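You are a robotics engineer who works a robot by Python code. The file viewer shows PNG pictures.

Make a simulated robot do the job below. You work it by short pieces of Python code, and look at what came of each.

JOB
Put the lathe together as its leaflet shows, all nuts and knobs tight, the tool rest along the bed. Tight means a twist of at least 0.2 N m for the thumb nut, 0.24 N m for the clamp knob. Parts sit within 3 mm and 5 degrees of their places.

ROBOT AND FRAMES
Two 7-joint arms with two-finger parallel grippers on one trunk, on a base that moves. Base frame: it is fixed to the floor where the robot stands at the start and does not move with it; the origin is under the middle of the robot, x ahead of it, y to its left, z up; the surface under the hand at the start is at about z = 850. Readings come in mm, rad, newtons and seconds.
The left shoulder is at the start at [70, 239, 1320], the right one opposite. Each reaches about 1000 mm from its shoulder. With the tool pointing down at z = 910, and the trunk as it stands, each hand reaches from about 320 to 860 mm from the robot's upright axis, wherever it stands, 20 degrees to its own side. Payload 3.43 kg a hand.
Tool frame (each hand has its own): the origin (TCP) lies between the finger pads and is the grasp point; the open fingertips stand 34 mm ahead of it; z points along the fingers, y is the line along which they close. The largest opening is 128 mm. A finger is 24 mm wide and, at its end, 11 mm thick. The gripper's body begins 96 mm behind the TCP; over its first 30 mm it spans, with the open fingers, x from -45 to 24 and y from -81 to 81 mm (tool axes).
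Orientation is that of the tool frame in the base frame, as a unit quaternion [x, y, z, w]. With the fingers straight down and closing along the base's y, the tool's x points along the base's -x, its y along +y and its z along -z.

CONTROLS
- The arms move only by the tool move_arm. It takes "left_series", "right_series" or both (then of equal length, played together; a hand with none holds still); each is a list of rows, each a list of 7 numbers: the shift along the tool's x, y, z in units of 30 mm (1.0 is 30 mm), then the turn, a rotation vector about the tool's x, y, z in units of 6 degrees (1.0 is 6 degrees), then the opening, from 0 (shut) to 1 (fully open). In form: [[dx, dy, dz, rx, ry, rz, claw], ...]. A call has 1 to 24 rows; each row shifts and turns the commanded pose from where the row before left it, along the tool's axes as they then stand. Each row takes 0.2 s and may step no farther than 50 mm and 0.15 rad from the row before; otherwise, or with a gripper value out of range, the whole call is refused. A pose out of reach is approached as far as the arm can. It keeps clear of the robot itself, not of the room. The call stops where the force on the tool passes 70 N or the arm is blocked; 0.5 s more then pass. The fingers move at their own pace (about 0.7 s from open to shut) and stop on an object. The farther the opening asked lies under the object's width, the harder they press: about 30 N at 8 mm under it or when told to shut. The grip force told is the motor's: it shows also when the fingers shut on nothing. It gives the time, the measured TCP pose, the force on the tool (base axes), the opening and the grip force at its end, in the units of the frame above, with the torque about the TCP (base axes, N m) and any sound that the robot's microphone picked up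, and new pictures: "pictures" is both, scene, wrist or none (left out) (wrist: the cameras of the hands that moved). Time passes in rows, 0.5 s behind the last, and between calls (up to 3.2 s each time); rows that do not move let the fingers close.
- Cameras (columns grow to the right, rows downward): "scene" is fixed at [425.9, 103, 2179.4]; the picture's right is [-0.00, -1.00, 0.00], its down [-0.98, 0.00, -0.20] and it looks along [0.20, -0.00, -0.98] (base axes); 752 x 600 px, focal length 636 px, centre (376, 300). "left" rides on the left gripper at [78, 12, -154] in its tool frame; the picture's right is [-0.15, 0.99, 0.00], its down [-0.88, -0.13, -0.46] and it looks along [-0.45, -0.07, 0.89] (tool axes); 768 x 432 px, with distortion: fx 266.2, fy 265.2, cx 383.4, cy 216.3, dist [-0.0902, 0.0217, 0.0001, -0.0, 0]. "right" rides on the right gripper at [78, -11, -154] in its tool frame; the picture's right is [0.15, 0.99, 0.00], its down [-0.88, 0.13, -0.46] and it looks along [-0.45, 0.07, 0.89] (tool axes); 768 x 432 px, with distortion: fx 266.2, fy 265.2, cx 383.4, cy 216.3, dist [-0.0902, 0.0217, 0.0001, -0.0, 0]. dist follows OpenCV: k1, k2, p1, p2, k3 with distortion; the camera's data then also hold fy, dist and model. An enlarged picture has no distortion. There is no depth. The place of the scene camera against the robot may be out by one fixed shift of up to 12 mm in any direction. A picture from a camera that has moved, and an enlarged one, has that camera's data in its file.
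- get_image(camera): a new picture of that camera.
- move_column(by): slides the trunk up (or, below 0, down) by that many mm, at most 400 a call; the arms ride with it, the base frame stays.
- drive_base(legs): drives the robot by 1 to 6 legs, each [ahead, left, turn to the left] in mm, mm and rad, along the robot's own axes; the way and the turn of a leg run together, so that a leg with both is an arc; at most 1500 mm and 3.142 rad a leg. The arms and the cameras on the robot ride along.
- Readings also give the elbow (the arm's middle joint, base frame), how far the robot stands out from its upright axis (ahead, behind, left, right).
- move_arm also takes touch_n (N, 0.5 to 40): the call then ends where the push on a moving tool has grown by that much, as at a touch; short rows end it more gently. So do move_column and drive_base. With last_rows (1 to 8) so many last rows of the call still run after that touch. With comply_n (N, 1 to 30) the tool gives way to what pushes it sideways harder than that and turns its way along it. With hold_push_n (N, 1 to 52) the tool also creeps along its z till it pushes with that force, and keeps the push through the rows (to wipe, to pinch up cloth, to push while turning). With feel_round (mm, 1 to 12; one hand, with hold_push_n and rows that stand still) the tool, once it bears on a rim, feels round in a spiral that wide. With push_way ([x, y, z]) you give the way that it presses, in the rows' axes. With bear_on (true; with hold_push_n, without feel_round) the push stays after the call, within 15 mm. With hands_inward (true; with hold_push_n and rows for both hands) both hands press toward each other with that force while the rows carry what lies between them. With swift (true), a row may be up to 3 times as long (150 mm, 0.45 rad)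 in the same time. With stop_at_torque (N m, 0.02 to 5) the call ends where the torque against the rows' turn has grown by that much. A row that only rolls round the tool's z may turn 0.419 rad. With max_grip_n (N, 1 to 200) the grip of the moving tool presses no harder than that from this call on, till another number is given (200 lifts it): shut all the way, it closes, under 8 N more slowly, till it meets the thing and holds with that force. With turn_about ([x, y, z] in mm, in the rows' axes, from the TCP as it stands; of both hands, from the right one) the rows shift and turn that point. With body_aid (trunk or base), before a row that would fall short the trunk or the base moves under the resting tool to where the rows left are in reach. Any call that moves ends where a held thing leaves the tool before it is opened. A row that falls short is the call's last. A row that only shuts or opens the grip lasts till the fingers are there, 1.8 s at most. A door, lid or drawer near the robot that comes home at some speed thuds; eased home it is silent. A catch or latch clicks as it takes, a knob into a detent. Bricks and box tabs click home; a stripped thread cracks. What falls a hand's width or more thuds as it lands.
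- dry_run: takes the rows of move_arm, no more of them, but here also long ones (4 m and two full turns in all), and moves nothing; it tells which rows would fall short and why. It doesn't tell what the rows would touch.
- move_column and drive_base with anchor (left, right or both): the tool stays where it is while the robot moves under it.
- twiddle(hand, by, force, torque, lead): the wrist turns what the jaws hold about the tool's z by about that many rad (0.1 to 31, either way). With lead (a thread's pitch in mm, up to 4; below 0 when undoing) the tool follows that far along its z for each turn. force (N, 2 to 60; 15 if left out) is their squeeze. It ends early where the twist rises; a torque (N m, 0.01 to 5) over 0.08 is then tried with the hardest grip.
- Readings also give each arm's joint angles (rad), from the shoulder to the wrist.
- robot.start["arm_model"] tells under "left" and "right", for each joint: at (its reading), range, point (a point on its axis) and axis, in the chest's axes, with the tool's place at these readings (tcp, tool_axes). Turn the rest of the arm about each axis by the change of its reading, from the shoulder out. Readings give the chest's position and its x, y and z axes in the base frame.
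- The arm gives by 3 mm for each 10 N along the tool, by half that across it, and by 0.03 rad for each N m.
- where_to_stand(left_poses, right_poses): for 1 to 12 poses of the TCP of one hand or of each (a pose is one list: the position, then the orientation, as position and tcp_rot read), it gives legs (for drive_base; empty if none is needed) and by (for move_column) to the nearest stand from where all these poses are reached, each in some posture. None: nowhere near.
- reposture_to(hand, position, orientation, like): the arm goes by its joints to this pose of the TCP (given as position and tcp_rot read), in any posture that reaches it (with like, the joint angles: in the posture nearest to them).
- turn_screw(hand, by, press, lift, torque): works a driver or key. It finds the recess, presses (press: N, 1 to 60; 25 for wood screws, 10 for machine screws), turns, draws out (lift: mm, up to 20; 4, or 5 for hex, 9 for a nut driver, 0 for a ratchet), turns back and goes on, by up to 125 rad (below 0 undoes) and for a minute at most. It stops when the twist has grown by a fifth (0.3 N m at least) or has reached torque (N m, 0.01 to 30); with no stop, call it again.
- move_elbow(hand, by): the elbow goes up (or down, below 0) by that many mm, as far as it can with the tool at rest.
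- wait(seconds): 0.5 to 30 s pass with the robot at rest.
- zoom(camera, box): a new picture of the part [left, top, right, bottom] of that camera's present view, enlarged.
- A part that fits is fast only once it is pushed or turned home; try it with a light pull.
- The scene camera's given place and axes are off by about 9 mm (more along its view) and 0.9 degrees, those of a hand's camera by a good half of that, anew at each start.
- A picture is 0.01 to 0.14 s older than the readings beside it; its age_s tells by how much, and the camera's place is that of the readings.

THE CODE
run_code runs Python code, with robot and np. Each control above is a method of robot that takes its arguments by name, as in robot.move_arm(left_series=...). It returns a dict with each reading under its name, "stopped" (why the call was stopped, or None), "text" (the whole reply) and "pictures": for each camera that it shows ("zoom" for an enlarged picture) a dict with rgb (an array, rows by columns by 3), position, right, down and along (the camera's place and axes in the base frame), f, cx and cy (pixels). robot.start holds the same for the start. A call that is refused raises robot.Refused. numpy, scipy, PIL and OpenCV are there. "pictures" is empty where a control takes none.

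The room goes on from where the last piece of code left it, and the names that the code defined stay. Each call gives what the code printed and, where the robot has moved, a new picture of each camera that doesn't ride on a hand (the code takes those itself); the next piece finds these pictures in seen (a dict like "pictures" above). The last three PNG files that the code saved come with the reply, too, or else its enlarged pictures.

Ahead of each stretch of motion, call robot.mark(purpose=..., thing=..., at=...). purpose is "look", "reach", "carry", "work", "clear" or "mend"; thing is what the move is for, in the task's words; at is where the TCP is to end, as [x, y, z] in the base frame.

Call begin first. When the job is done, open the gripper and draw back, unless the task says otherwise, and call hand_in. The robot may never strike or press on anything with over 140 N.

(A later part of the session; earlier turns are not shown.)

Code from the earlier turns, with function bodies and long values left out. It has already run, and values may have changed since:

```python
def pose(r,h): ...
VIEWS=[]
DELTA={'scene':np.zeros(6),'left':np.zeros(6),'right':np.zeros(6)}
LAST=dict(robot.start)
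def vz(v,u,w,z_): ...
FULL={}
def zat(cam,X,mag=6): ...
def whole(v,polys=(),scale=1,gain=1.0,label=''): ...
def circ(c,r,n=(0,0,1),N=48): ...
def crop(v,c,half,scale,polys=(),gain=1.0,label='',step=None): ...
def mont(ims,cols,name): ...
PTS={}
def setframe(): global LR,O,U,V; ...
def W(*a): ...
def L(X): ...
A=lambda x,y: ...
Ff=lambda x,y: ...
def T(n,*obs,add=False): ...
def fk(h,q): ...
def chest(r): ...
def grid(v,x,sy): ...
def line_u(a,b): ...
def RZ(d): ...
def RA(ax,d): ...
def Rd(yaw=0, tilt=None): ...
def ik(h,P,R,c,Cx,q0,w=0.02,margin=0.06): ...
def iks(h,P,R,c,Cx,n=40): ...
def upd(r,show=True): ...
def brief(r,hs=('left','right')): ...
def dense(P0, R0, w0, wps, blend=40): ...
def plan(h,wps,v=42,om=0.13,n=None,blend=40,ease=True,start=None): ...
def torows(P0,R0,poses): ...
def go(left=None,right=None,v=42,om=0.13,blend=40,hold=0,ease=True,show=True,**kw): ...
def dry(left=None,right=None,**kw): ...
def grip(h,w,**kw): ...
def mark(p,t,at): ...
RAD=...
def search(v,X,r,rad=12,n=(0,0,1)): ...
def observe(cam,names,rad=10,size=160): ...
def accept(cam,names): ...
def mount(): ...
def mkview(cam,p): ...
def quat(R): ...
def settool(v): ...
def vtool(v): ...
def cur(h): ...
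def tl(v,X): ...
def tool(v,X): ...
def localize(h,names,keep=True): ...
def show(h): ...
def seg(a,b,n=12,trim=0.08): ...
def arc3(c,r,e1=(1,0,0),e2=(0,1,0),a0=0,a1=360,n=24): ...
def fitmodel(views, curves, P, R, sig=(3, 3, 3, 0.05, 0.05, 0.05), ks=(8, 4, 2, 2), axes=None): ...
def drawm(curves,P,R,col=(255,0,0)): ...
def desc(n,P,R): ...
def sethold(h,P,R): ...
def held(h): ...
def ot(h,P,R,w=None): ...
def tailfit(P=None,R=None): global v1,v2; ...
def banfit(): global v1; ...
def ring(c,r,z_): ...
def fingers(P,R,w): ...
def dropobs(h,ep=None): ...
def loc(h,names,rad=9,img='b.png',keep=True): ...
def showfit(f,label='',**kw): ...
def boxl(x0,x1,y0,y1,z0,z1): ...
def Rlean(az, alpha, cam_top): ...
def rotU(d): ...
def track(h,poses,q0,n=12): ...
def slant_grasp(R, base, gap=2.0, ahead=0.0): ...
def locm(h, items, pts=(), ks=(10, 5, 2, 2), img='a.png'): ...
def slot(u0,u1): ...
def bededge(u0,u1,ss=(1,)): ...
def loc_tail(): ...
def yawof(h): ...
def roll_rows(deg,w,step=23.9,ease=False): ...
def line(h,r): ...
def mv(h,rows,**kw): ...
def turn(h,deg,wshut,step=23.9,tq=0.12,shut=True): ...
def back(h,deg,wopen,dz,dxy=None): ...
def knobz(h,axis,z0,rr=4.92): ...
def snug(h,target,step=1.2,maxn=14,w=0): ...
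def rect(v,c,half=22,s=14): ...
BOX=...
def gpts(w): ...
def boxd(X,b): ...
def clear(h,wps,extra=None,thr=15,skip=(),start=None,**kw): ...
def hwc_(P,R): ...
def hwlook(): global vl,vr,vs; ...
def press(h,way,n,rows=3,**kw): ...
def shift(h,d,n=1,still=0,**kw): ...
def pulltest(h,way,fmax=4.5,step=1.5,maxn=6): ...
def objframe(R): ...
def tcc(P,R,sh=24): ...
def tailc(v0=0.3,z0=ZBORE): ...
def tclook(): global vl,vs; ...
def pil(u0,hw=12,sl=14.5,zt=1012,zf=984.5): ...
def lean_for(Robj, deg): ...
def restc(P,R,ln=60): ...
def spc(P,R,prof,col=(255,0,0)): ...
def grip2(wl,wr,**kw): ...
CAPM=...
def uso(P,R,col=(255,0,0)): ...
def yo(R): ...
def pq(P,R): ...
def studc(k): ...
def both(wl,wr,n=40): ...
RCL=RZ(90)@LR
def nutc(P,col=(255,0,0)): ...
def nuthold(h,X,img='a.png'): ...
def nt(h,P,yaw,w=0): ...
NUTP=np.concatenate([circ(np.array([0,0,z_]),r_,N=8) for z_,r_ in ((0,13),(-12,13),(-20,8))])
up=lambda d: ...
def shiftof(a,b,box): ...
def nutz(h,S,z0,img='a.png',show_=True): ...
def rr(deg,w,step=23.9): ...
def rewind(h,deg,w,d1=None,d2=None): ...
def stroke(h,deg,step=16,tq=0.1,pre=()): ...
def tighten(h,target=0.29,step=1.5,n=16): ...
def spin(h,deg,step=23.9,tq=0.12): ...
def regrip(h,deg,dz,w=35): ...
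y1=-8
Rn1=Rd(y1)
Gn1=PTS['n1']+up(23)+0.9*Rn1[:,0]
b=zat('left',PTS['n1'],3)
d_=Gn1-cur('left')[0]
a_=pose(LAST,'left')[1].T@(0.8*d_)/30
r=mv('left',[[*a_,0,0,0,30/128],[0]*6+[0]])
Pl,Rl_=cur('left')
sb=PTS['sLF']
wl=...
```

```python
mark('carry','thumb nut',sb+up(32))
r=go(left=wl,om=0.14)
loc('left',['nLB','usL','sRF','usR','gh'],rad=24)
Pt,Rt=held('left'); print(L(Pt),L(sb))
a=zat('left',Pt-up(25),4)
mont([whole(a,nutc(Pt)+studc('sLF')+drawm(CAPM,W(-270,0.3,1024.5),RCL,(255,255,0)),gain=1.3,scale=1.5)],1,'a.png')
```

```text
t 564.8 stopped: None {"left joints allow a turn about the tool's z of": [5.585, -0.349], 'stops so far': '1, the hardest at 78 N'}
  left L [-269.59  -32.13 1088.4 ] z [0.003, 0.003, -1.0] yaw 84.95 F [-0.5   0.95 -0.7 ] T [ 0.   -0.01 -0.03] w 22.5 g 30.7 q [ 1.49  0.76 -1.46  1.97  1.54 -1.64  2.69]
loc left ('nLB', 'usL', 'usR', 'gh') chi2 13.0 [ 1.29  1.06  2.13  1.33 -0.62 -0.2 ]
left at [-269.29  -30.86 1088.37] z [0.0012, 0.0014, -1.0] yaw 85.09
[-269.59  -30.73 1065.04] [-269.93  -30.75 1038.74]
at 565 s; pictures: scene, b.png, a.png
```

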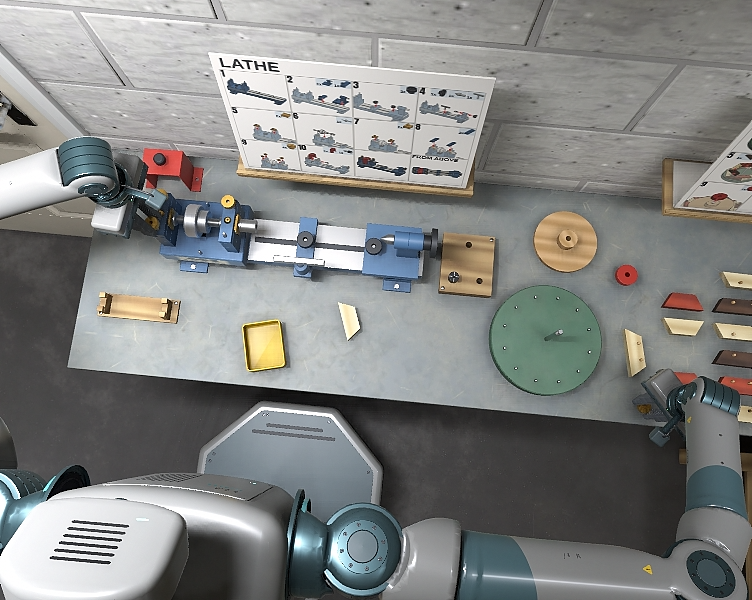

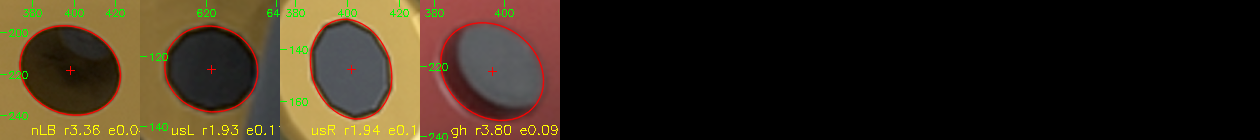

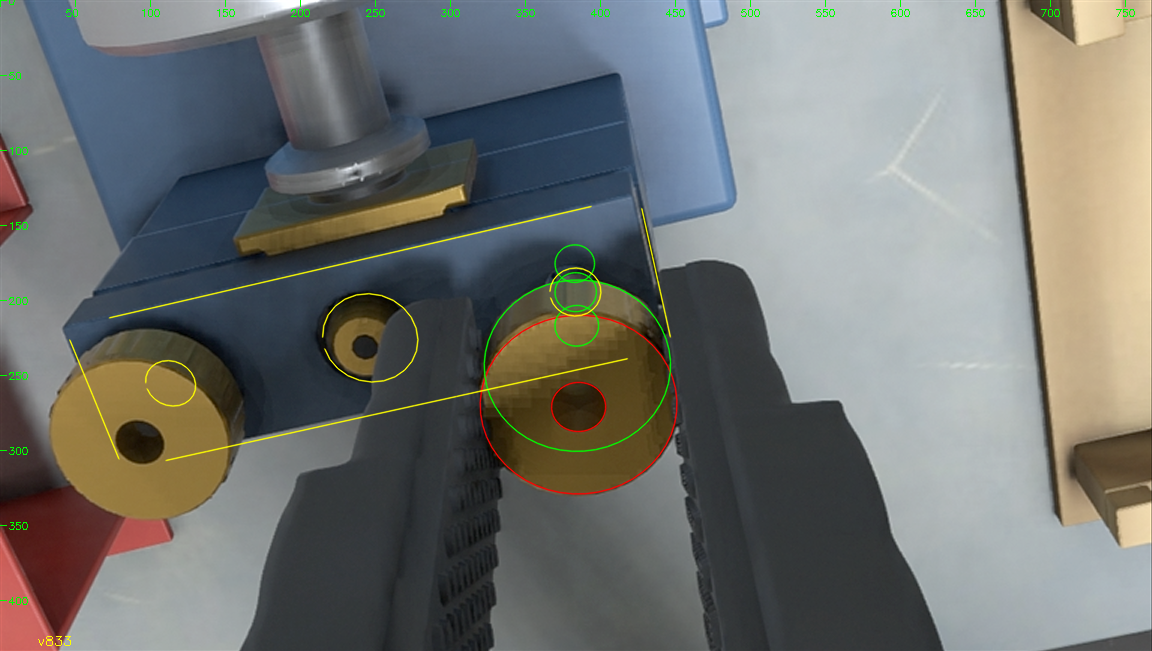

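```python
wl=[nt('left',sb+up(23),85),nt('left',sb+up(9.0),85)]
r=go(left=wl,v=3.5,blend=0.8,touch_n=5)
loc('left',['nLB','usL','usR'],rad=24)
Pt,Rt=held('left'); print(L(Pt),L(sb))
a=zat('left',Pt-up(10),5)
mont([whole(a,nutc(Pt)+studc('sLF'),scale=1.3,gain=1.3)],1,'a.png')
```

```text
t 566.6 stopped: None {"left joints allow a turn about the tool's z of": [5.585, -0.349], 'stops so far': '1, the hardest at 78 N'}
  left L [-270.2   -31.09 1071.  ] z [0.001, -0.007, -1.0] yaw 85.11 F [-0.61  0.04  2.6 ] T [0.02 0.04 0.  ] w 22.5 g 30.2 q [ 1.47  0.76 -1.47  1.96  1.52 -1.63  2.68]
loc left ('nLB', 'usL', 'usR') chi2 1.5 [-0.42 -0.35 -0.09  0.34 -0.31  0.12]
left at [-269.69  -30.7  1071.72] z [0.0006, -0.0072, -1.0] yaw 85.09
[-270.01  -30.77 1048.39] [-269.93  -30.75 1038.74]
at 567 s; pictures: scene, b.png, a.png
```

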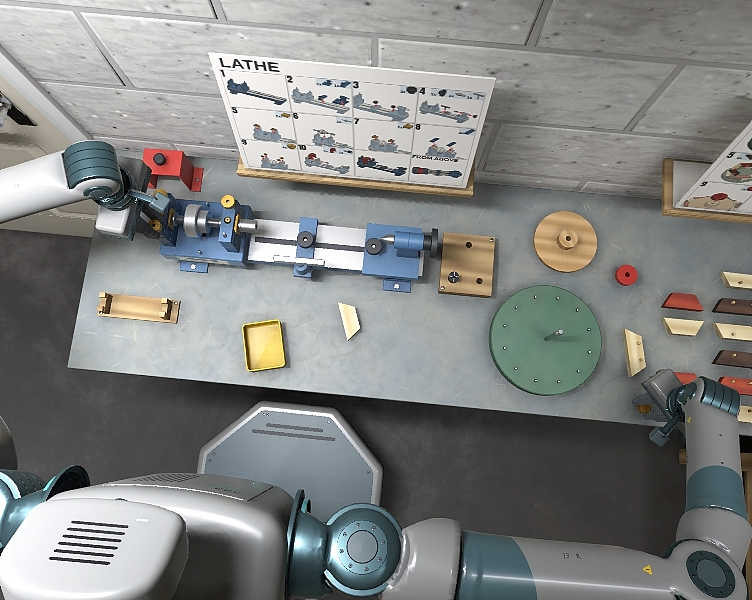

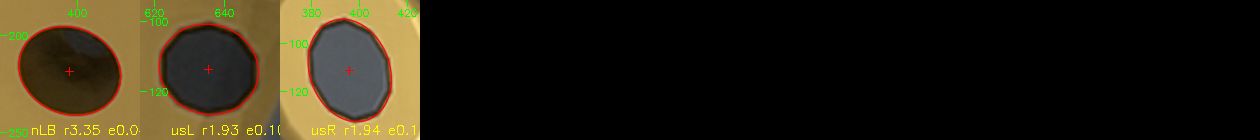

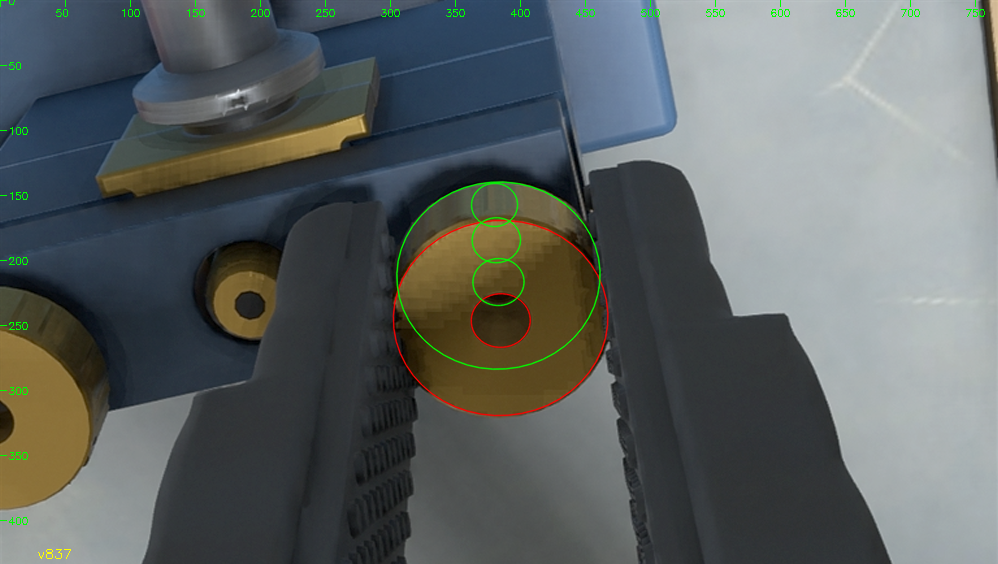

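```python
def screw(h,deg=302,dz=-0.8):
    tot=0
    for i in range(4):
        if i: regrip(h,deg,dz)
        r,d=spin(h,deg); tot+=abs(d)
        if r['stopped']: print('early stop',tot); return tot,False
    regrip(h,deg,dz)
    n1_=1410-tot; y0=LAST[h+'_joint angles'][6]
    r=mv(h,rr(n1_,0)+rr(96,0,8),stop_at_torque=0.1); line(h,r)
    tot+=abs(np.degrees(r[h+'_joint angles'][6]-y0)); print(tot, r[h+'_joint angles'][6])
    return tot,bool(r['stopped'])
mark('work','thumb nut',cur('left')[0]-up(4))
tot,ok=screw('left')
if ok: r=tighten('left',0.32,step=1.5,n=20)
```

```text
t 569.9 yaw 143.0 L [-269.73  -31.75 1070.7 ] F [ 0.36 -0.57 -1.7 ] Tz 0.03 w 22.5 g 30  
   turned -301.9
   t 577.3 yaw 143.2 L [-272.21  -31.1  1069.2 ] F [ 0.4  -0.96 -0.3 ] Tz 0.04 w 23.6 g 30  
   turned -301.8
   t 585.2 yaw 143.2 L [-270.5   -31.12 1067.7 ] F [ 1.09 -0.79 -1.1 ] Tz 0.00 w 24.1 g 30  
   turned -301.7
   t 593.0 yaw 143.1 L [-270.16  -30.58 1068.4 ] F [-0.11 -0.92 -1.2 ] Tz 0.00 w 22.3 g 30  
   turned -301.7
   t 600.8 yaw -158.7 L [-270.18  -31.29 1070.7 ] F [-1.18 -0.22 -0.5 ] Tz 0.08 w 22.9 g 30 stopped in row 16 (left hand): the torque grew by the amount asked; the commanded pose is now the measured one 
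1451.130207727836 -1.578
   t 602.2 yaw -161.2 L [-270.09  -31.18 1070.8 ] F [-2.33 -0.75  0.6 ] Tz 0.07 w 22.8 g 30 stopped in row 3 (left hand): the torque grew by the amount asked; the commanded pose is now the measured one 
   from Tz 0.08, turned -2.4
at 602 s; pictures: scene
```

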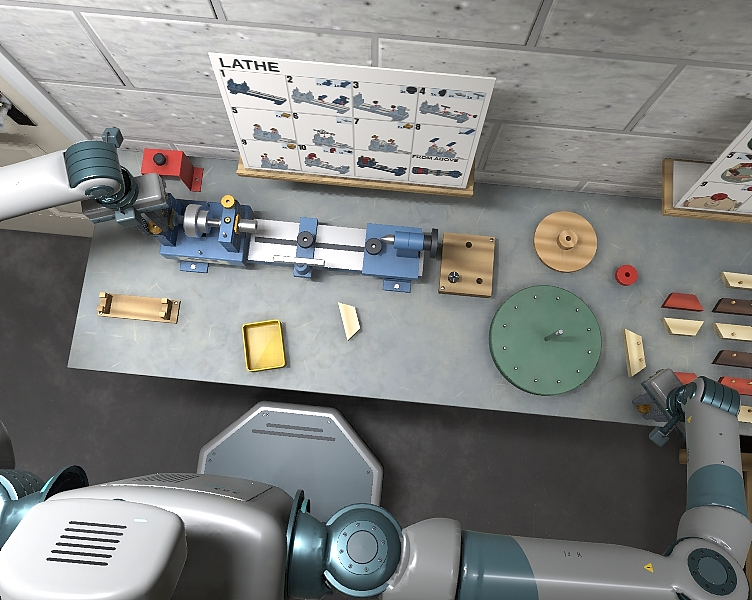

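```python
def sure(h,g=0.30):
    t0=LAST[h+'_wrist_torque'][2]; y0=LAST[h+'_joint angles'][6]
    r=mv(h,rr(1.2*16,0,1.2),stop_at_torque=g+max(0,-t0)); line(h,r)
    print('   from Tz %.2f, turned %.1f'%(t0,np.degrees(r[h+'_joint angles'][6]-y0))); return r
r=sure('left')
```

```text
t 603.5 yaw -163.3 L [-270.09  -31.18 1070.8 ] F [-0.81 -0.89  0.4 ] Tz -0.02 w 22.4 g 30 stopped in row 3 (left hand): the torque grew by the amount asked; the commanded pose is now the measured one 
   from Tz 0.07, turned -2.2
at 604 s; pictures: scene
```

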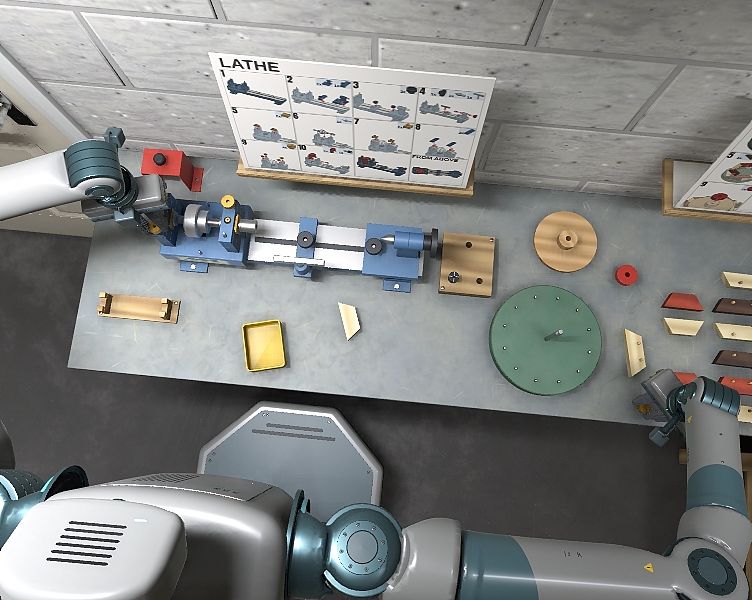

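```python
VI={v['id']:v for v in VIEWS}
vg=zat('scene',W(-320,140,905),6)
mont([crop(vg,(376,300),(192,160),2),whole(VI[796],gain=1.4),whole(VI[643],gain=1.3),whole(VI[737],gain=1.3)],2,'a.png')
```

```text
at 604 s; pictures: a.png
```

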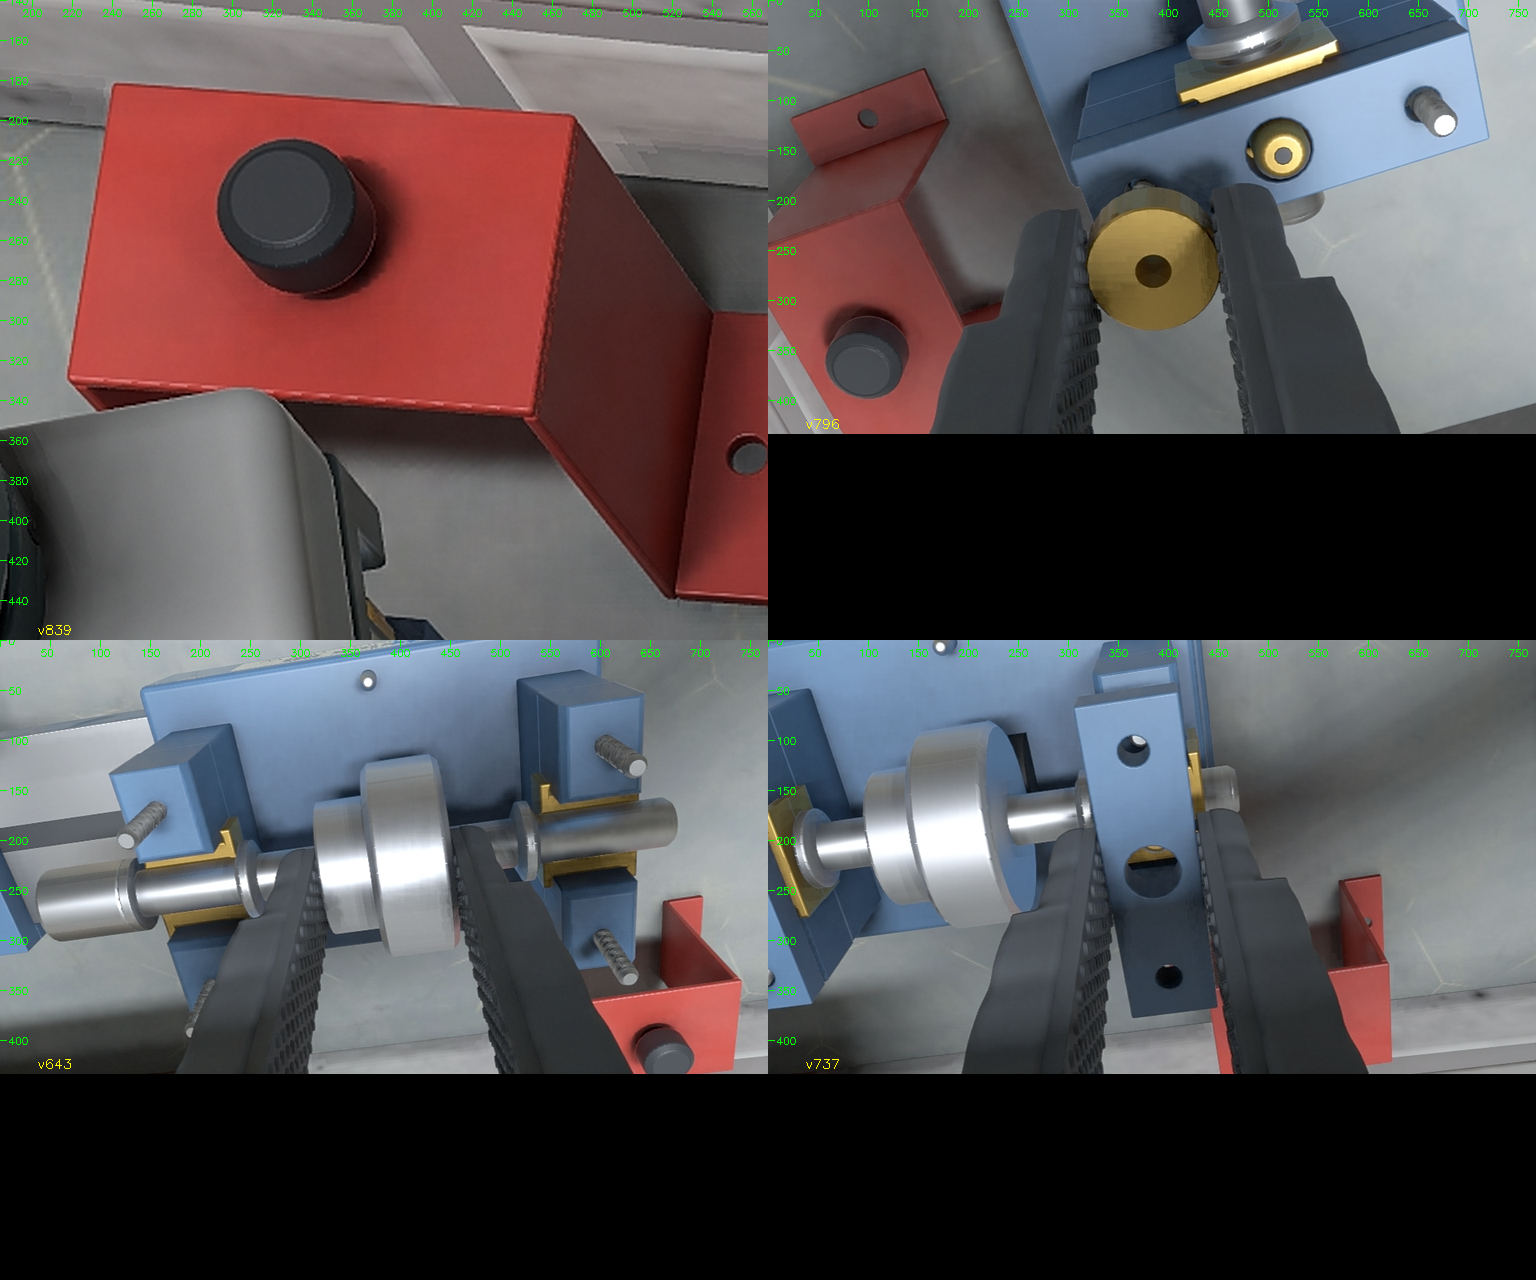

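```python
gk=T('gknob',A(281,193),A(864,366),A(667,1056))
g1=T('gFR',A(535,417),A(900,200))
g2=T('gFL',A(68,379),A(741,980),A(1389,964))
for nm,(x,y) in dict(BL=(113,84),BR=(576,116),FR=(535,417),FL=(68,379)).items():
    v,a_,b_=A(x,y); print(nm,L(vz(v,a_,b_,L(g1)[2])))
for nm,(x,y) in dict(a=(923,68),b=(791,118),c=(948,121)).items():
    v,a_,b_=A(x,y); print(nm,L(vz(v,a_,b_,851.4)))
for nm,(x,y) in dict(a=(702,896),b=(663,902),c=(1381,875)).items():
    v,a_,b_=A(x,y); print(nm,L(vz(v,a_,b_,851.4)))
print(L(PTS['gh']))
```

```text
gknob [-324.61  144.91  945.95] [0.98, 0.72, 0.86]
gFR [-281.5   115.67  928.39] [0.02, 0.02]
gFL [-360.49  111.66  936.82] [0.1, 0.24, 0.33]
BL [-365.62  170.15  928.39]
BR [-283.21  172.12  928.39]
FR [-281.5   115.69  928.39]
FL [-364.13  114.71  928.39]
a [-258.46  113.19  851.4 ]
b [-259.97  168.18  851.4 ]
c [-279.84  112.44  851.4 ]
a [-379.89  109.95  851.4 ]
b [-357.03  110.57  851.4 ]
c [-380.27  110.    851.4 ]
[-269.15  140.61  852.42]
at 604 s; pictures: none, as the robot has not moved
```

```python
GH=87.0; GK=107.0
def gwire(P,R,col=(0,255,0)):
    out=[]; f=lambda a: (np.array(a,float)@R.T+P,col)
    for y in (-27.5,27.5):
        out.append(f([(-61,y,3),(-41,y,3),(-41,y,GH),(41,y,GH),(41,y,3),(61,y,3)]))
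    for x,z_ in ((-61,3),(-41,3),(-41,GH),(41,GH),(41,3),(61,3)): out.append(f([(x,-27.5,z_),(x,27.5,z_)]))
    for x in (-51.3,51.3): out.append((circ(P+R@np.array([x,0,3.]),3.85,R[:,2]),col))
    out.append((circ(P+R@np.array([0,0,GH]),12,R[:,2]),(255,255,0))); out.append((circ(P+R@np.array([0,0,GK]),9,R[:,2]),(255,255,0))); out.append((circ(P+R@np.array([0,0,GK-3]),12,R[:,2]),(255,255,0)))
    return out
Pgd=W(-320.4,139.3,848.6); Rgd=RZ(1.5)@LR
pl=gwire(Pgd,Rgd)
mont([crop(vg,(396,300),(220,160),1.75,pl),crop(VI[796],(130,240),(192,160),2,pl,gain=1.4),crop(VI[631],(620,330),(128,100),3,pl,gain=1.3),crop(VI[652],(128,100),(128,100),3,pl,gain=1.3)],2,'a.png')
```

```text
at 604 s; pictures: a.png
```

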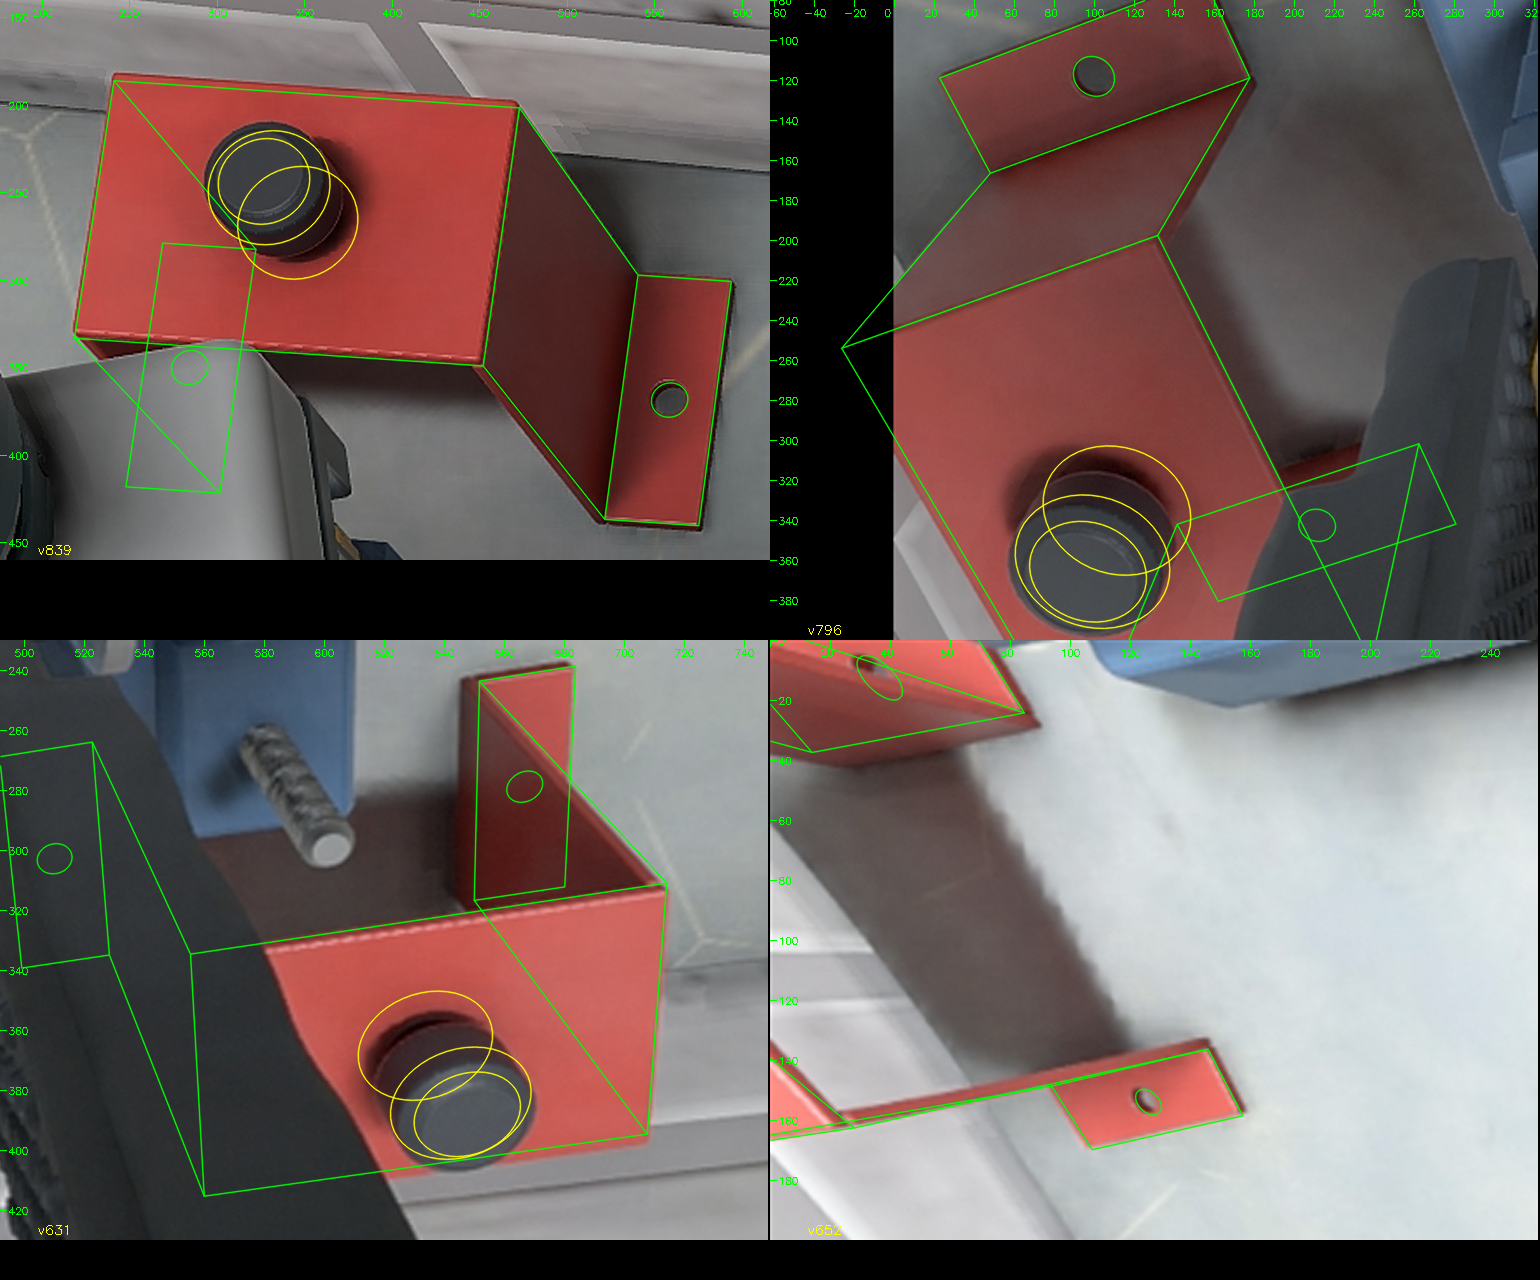

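```python
PTS['nLF']=W(-269.93,-30.75,1044.5); RAD['nLF']=3.35; sb=PTS.pop('sLF')
BOX['nutLF']=(-282,-258,-43,-19,1024,1044.5)
mark('clear','thumb nut',cur('left')[0]+up(40))
grip('left',38)
loc('left',['nLB','sRF','usR','usL','nRB'],rad=28)
nutz('left',sb,1044.5,img='c.png')
GH=89.0; GK=109.0
Kn=Pgd+up(GK); Rgg=lean_for(Rgd,12); Pgg=Kn-up(14.5)-Rgg[:,2]*34+Rgg[:,0]*1.5
BOX['guard']=(-382,-259,111,168,848.4,938); BOX['gknob']=(-332,-308,127,151,938,958)
Pl,Rl_=cur('left'); Pr,Rr_=cur('right')
wl=[(Pl+up(38),Rd(-155),38),(W(-315,10,1112),Rd(-75),40),(W(-321,85,1085),lean_for(RZ(-8)@LR,9),42),(Pgg-Rgg[:,2]*55,Rgg,42),(Pgg-Rgg[:,2]*28,Rgg,42)]
sb=PTS['sRF']
wr=[(Pr+up(60),Rr_,0),nt('right',W(640,-250,1030),-48),nt('right',W(250,-110,1095),-15),nt('right',W(-90,-35,1095),50),nt('right',sb+up(52),57),nt('right',sb+up(28),57)]
clear('left',wl+[(Pgg,Rgg,40)],thr=20); clear('right',wr,extra=NUTP,thr=20); both(wl,wr); dry(left=wl+[(Pgg,Rgg,40)],right=wr)
```

```text
t 604.9 stopped: None {"left joints allow a turn about the tool's z of": [1.222, -4.712], 'stops so far': '1, the hardest at 78 N'}
  left L [-269.46  -30.51 1067.5 ] z [-0.004, -0.013, -1.0] yaw -163.35 F [ 0.41 -0.06 -0.7 ] T [ 0.04 -0.01  0.05] w 37.6 g 0.2 q [ 1.5   0.76 -1.53  1.95  1.52 -1.58 -1.66]
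loc left ('nLB', 'sRF', 'usR', 'usL', 'nRB') chi2 8.9 [ 0.06 -0.67  0.42  1.33  0.1  -0.43]
left at [-269.89  -29.14 1067.36] z [-0.0031, -0.0123, -0.9999] yaw -163.28
nut top z 1044.63  lateral miss 0.06 r 3.37
clearance [(('finger', 'guard'), (2.3, [-320.0, 131.0, 976.0])), (('finger', 'nutLF'), (4.0, [-270.0, -29.0, 1079.0])), (('finger', 'gknob'), (7.3, [-320.0, 131.0, 976.0])), (('finger', 'capL'), (12.8, [-270.0, -29.0, 1071.0])), (('finger', 'bossL'), (13.3, [-270.0, -29.0, 1071.0])), (('finger', 'sLF'), (15.0, [-270.0, -29.0, 1071.0])), (('finger', 'pul'), (15.1, [-270.0, -29.0, 1071.0])), (('finger', 'nutLB'), (16.4, [-320.0, 69.0, 1090.0]))]
clearance [(('part', 'table'), (3.4, [724.0, -264.0, 894.0])), (('part', 'sRF'), (8.6, [-140.0, -31.0, 1089.0])), (('finger', 'table'), (11.9, [724.0, -264.0, 894.0])), (('finger', 'sRF'), (18.0, [-140.0, -31.0, 1089.0]))]
hands apart 101 at 38/40
every row is in reach
at 605 s; pictures: scene, b.png, c.png
```

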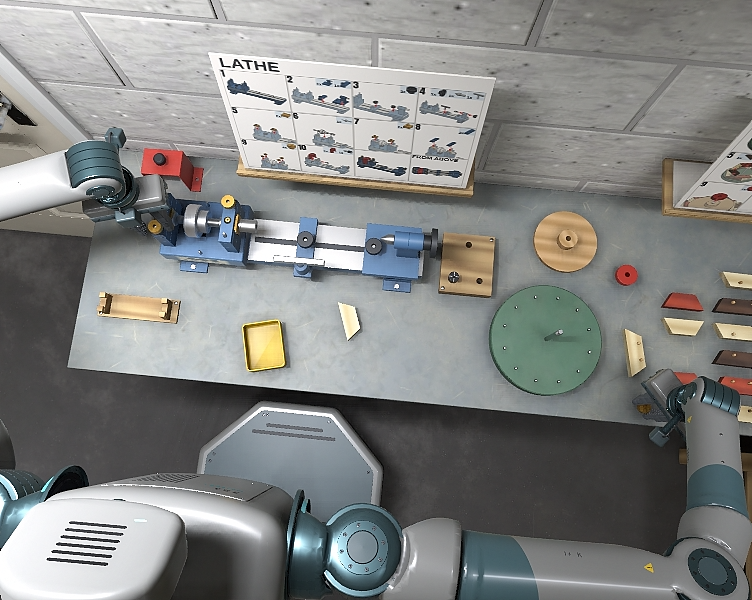

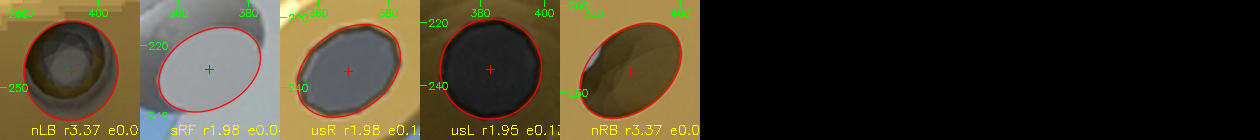

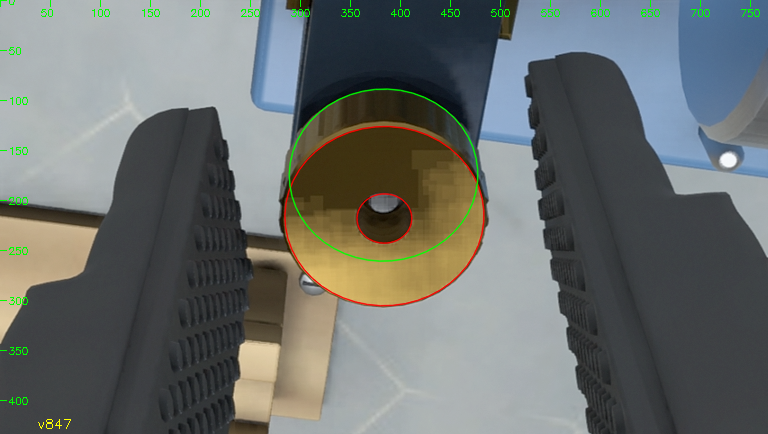

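```python
wl=[(Pl+up(42),Rd(-155),38),(W(-320,10,1115),Rd(-75),40),(W(-326,92,1098),lean_for(RZ(-8)@LR,9),42),(Pgg-Rgg[:,2]*58,Rgg,42),(Pgg-Rgg[:,2]*30,Rgg,42)]
clear('left',wl,thr=20)
mark('carry','thumb nut',sb+up(32))
r=go(left=wl,right=wr,om=0.14)
loc('right',['nRB','usR','nLF','usL','nLB'],rad=28)
Pt,Rt=held('right'); print(L(Pt),L(sb))
a=zat('right',Pt-up(25),4)
loc('left',['gh'],rad=28,img='c.png')
b=zat('left',Pgd+up(60),2)
mont([whole(a,nutc(Pt)+studc('sRF')+drawm(CAPM,W(-140,0.3,1024.5),RCL,(255,255,0)),gain=1.3),whole(b,gwire(Pgd,Rgd),gain=1.3,scale=2)],1,'a.png')
```

```text
clearance [(('finger', 'nutLF'), (4.1, [-270.0, -29.0, 1079.0])), (('finger', 'capL'), (12.9, [-270.0, -29.0, 1071.0])), (('finger', 'bossL'), (13.4, [-270.0, -29.0, 1071.0])), (('finger', 'sLF'), (15.0, [-270.0, -29.0, 1071.0])), (('finger', 'pul'), (15.1, [-270.0, -29.0, 1071.0])), (('finger', 'gknob'), (15.7, [-320.0, 125.0, 1005.0]))]
t 613.2 stopped: None {"left joints allow a turn about the tool's z of": [3.84, -2.094], "right joints allow a turn about the tool's z of": [5.585, -0.349], 'stops so far': '1, the hardest at 78 N'}
  left L [-319.53  123.01 1006.3 ] z [-0.004, 0.211, -0.977] yaw 1.73 F [ 0.74 -0.32  0.3 ] T [-0.03 -0.03  0.02] w 41.9 g 0.0 q [ 1.41  0.7  -1.53  1.56  1.28 -1.37  0.92]
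  right L [-140.46  -31.47 1089.3 ] z [0.001, -0.002, -1.0] yaw 57.06 F [ 0.26  0.43 -1.  ] T [ 0.02 -0.03 -0.03] w 23.4 g 30.3 q [ 1.54  0.12 -1.5   1.62 -1.6   1.64 -2.63]
loc right ('nRB',) chi2 1.2 [-0.63  0.47 -0.17 -0.25 -0.43 -0.26]
right at [-139.52  -30.87 1089.82] z [0.0012, -0.002, -1.0] yaw 56.98
[-139.59  -30.77 1067.14] [-139.91  -30.81 1038.75]
loc left () chi2 0.0 [0. 0. 0. 0. 0. 0.]
left at [-319.66  123.76 1005.97] z [-0.0041, 0.2122, -0.9772] yaw 1.71
at 613 s; pictures: scene, b.png, c.png, a.png
```

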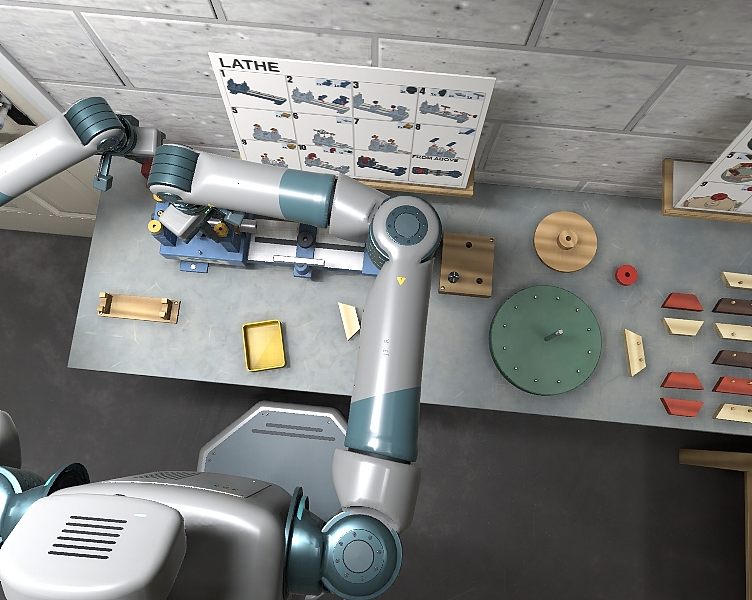

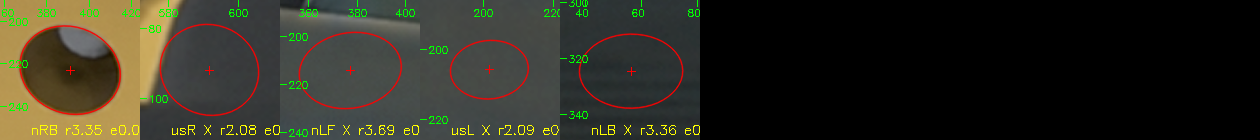

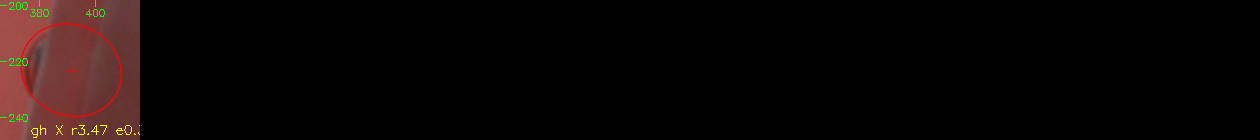

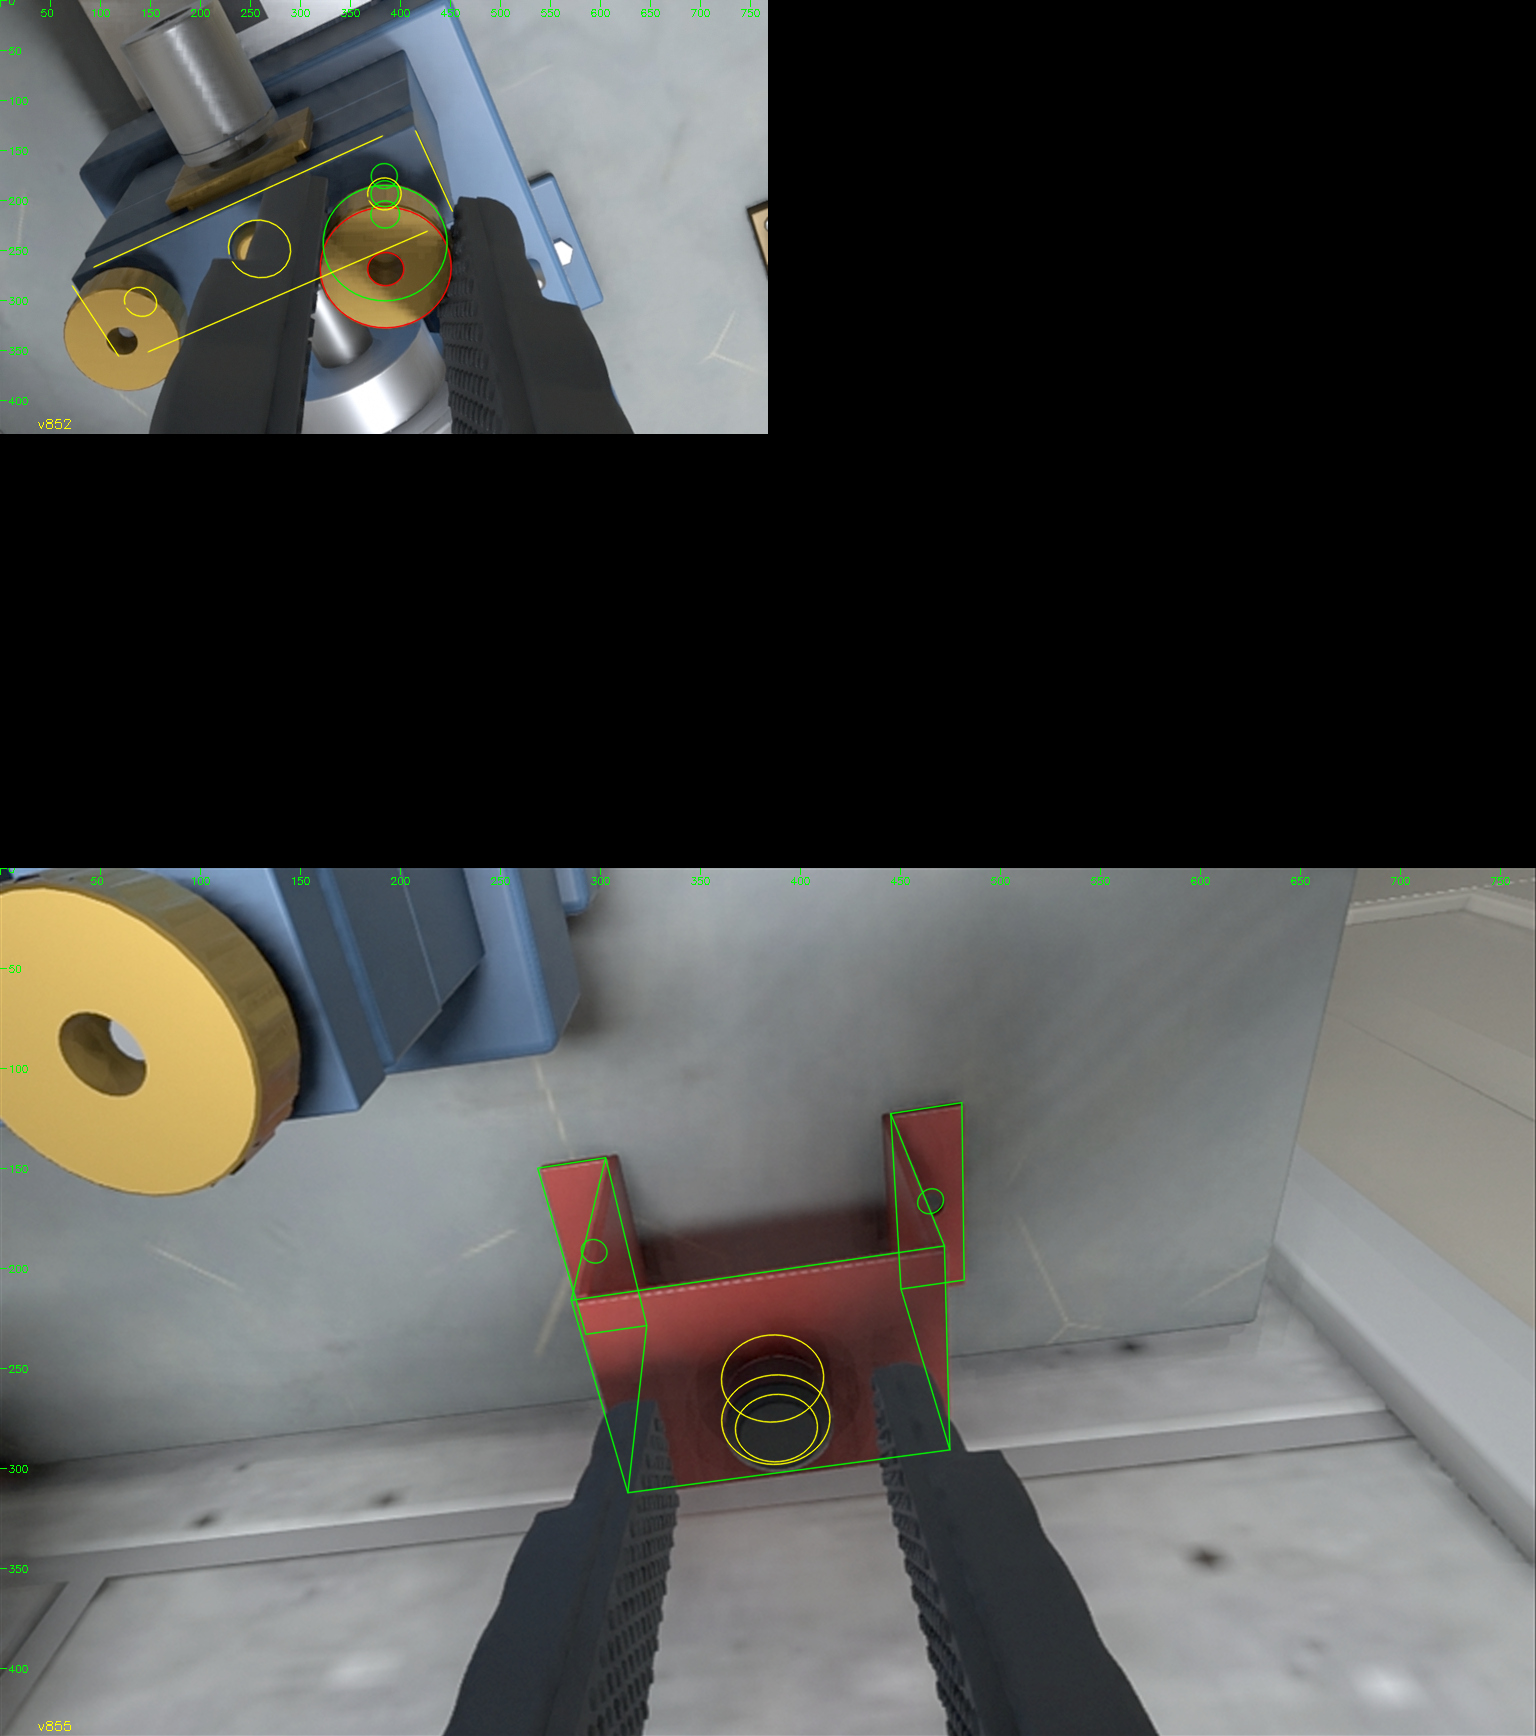

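```python
GH=90.5; GK=111.0
Kn=Pgd+up(GK); Pgg=Kn-up(14.0)-Rgg[:,2]*34+Rgg[:,0]*1.5
wr=[nt('right',sb+up(23),57),nt('right',sb+up(9.0),57)]
wl=[(Pgg,Rgg,40)]
r=go(left=wl,right=wr,v=3.5,blend=0.8,touch_n=5)
loc('right',['nRB','usR'],rad=24)
Pt,Rt=held('right'); print(L(Pt),L(sb))
a=zat('right',Pt-up(10),5)
b=zat('left',Pgd+up(60),2)
mont([whole(a,nutc(Pt)+studc('sRF'),gain=1.3),whole(b,gwire(Pgd,Rgd),gain=1.3)],2,'a.png'); show('left'); print(L(Pgg))
```

```text
t 615.5 stopped: None {"left joints allow a turn about the tool's z of": [3.84, -2.793], "right joints allow a turn about the tool's z of": [5.76, -0.349], 'stops so far': '1, the hardest at 78 N'}
  left L [-320.35  129.86  978.5 ] z [-0.002, 0.209, -0.978] yaw 1.74 F [ 0.47  1.26 -0.2 ] T [ 0.01  0.02 -0.01] w 40.8 g 0.1 q [ 1.38  0.68 -1.54  1.51  1.25 -1.33  0.9 ]
  right L [-140.71  -31.9  1069.9 ] z [-0.002, -0.001, -1.0] yaw 57.06 F [-2.39 -0.25  1.6 ] T [-0.01  0.01  0.01] w 23.3 g 29.9 q [ 1.51  0.12 -1.52  1.62 -1.63  1.62 -2.63]
loc right ('nRB',) chi2 0.5 [-0.31 -0.29 -0.27  0.24 -0.29  0.03]
right at [-139.81  -30.91 1070.84] z [-0.0007, -0.0002, -1.0] yaw 57.05
[-139.93  -30.77 1048.17] [-139.91  -30.81 1038.75]
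left at [-320.16  130.13  978.57] z [-0.0023, 0.2095, -0.9778] yaw 1.73
[-320.18  130.77  978.55]
at 616 s; pictures: scene, b.png, a.png
```

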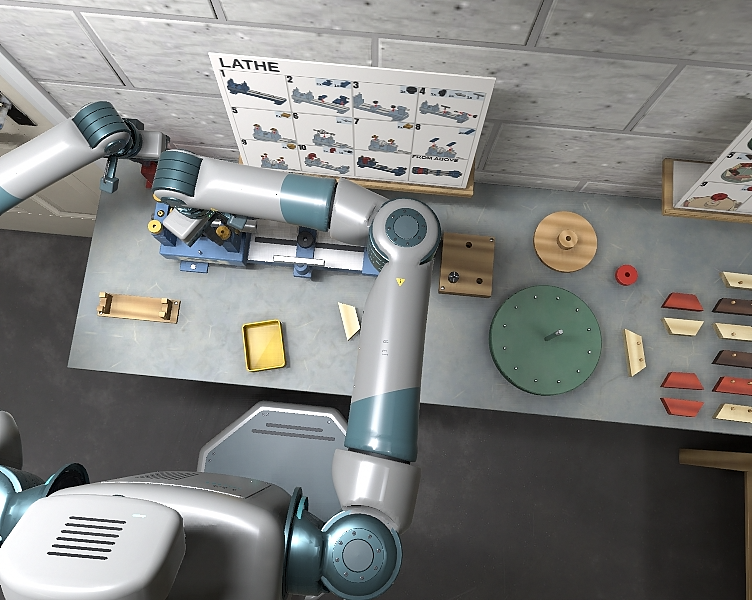

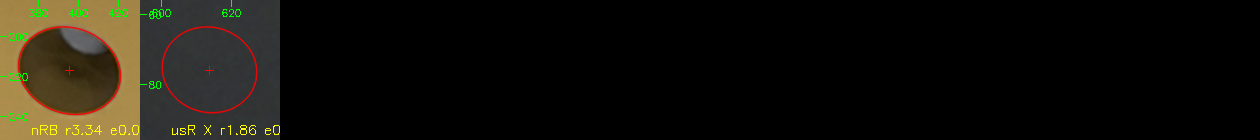

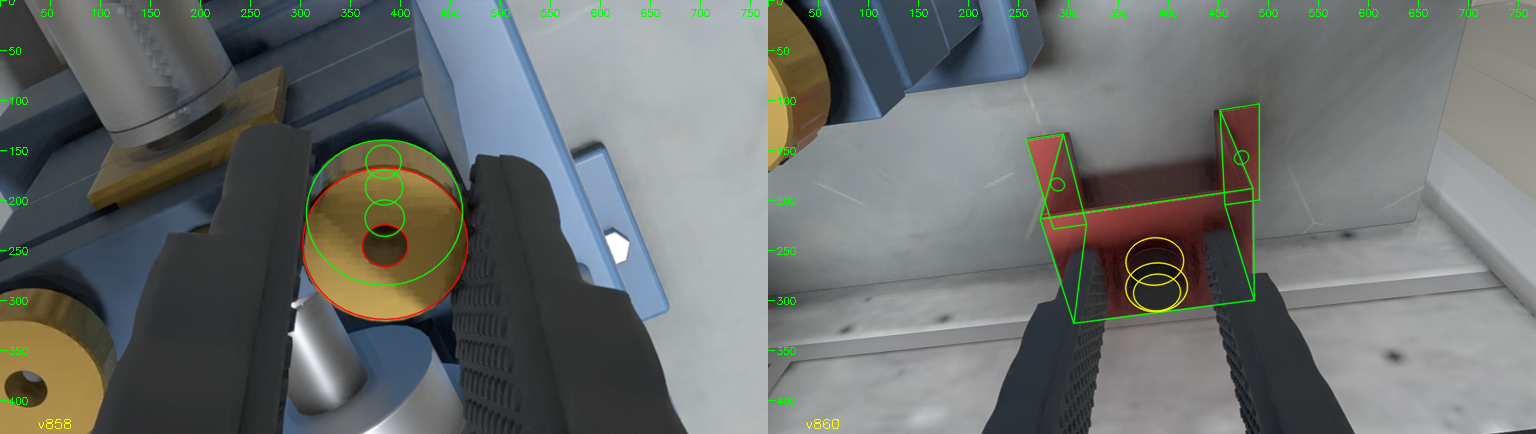

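```python
mark('work','thumb nut',cur('right')[0]-up(3))
tot,ok=screw('right',dz=-0.65)
if ok: r=sure('right',0.31)
```

```text
t 618.7 yaw 114.9 L [-139.58  -31.18 1070.2 ] F [ 2.26 -2.38  2.  ] Tz 0.04 w 22.1 g 30  
   turned 300.5
   t 626.9 yaw 115.0 L [-140.79  -32.11 1067.5 ] F [ 0.48 -4.57 -0.2 ] Tz 0.00 w 23.5 g 31  
   turned 301.2
   t 635.6 yaw 115.4 L [-141.17  -31.35 1067.8 ] F [ 1.84 -2.22 -0.2 ] Tz 0.01 w 23.9 g 30  
   turned 301.0
   t 643.8 yaw 115.3 L [-139.96  -31.42 1066.1 ] F [ 1.35 -2.37  0.6 ] Tz -0.01 w 22.3 g 30  
   turned 300.8
   t 651.4 yaw -180.0 L [-139.76  -31.4  1067.2 ] F [0.95 0.5  0.1 ] Tz 0.03 w 23.1 g 30 stopped in row 15 (right hand): the torque grew by the amount asked; the commanded pose is now the measured one 
1440.2440096203504 1.496
   t 653.9 yaw 176.0 L [-139.73  -31.7  1067.1 ] F [-1.23  2.18  0.4 ] Tz 0.04 w 23.0 g 30 stopped in row 5 (right hand): the torque grew by the amount asked; the commanded pose is now the measured one 
   from Tz 0.03, turned 4.2
at 654 s; pictures: scene
```

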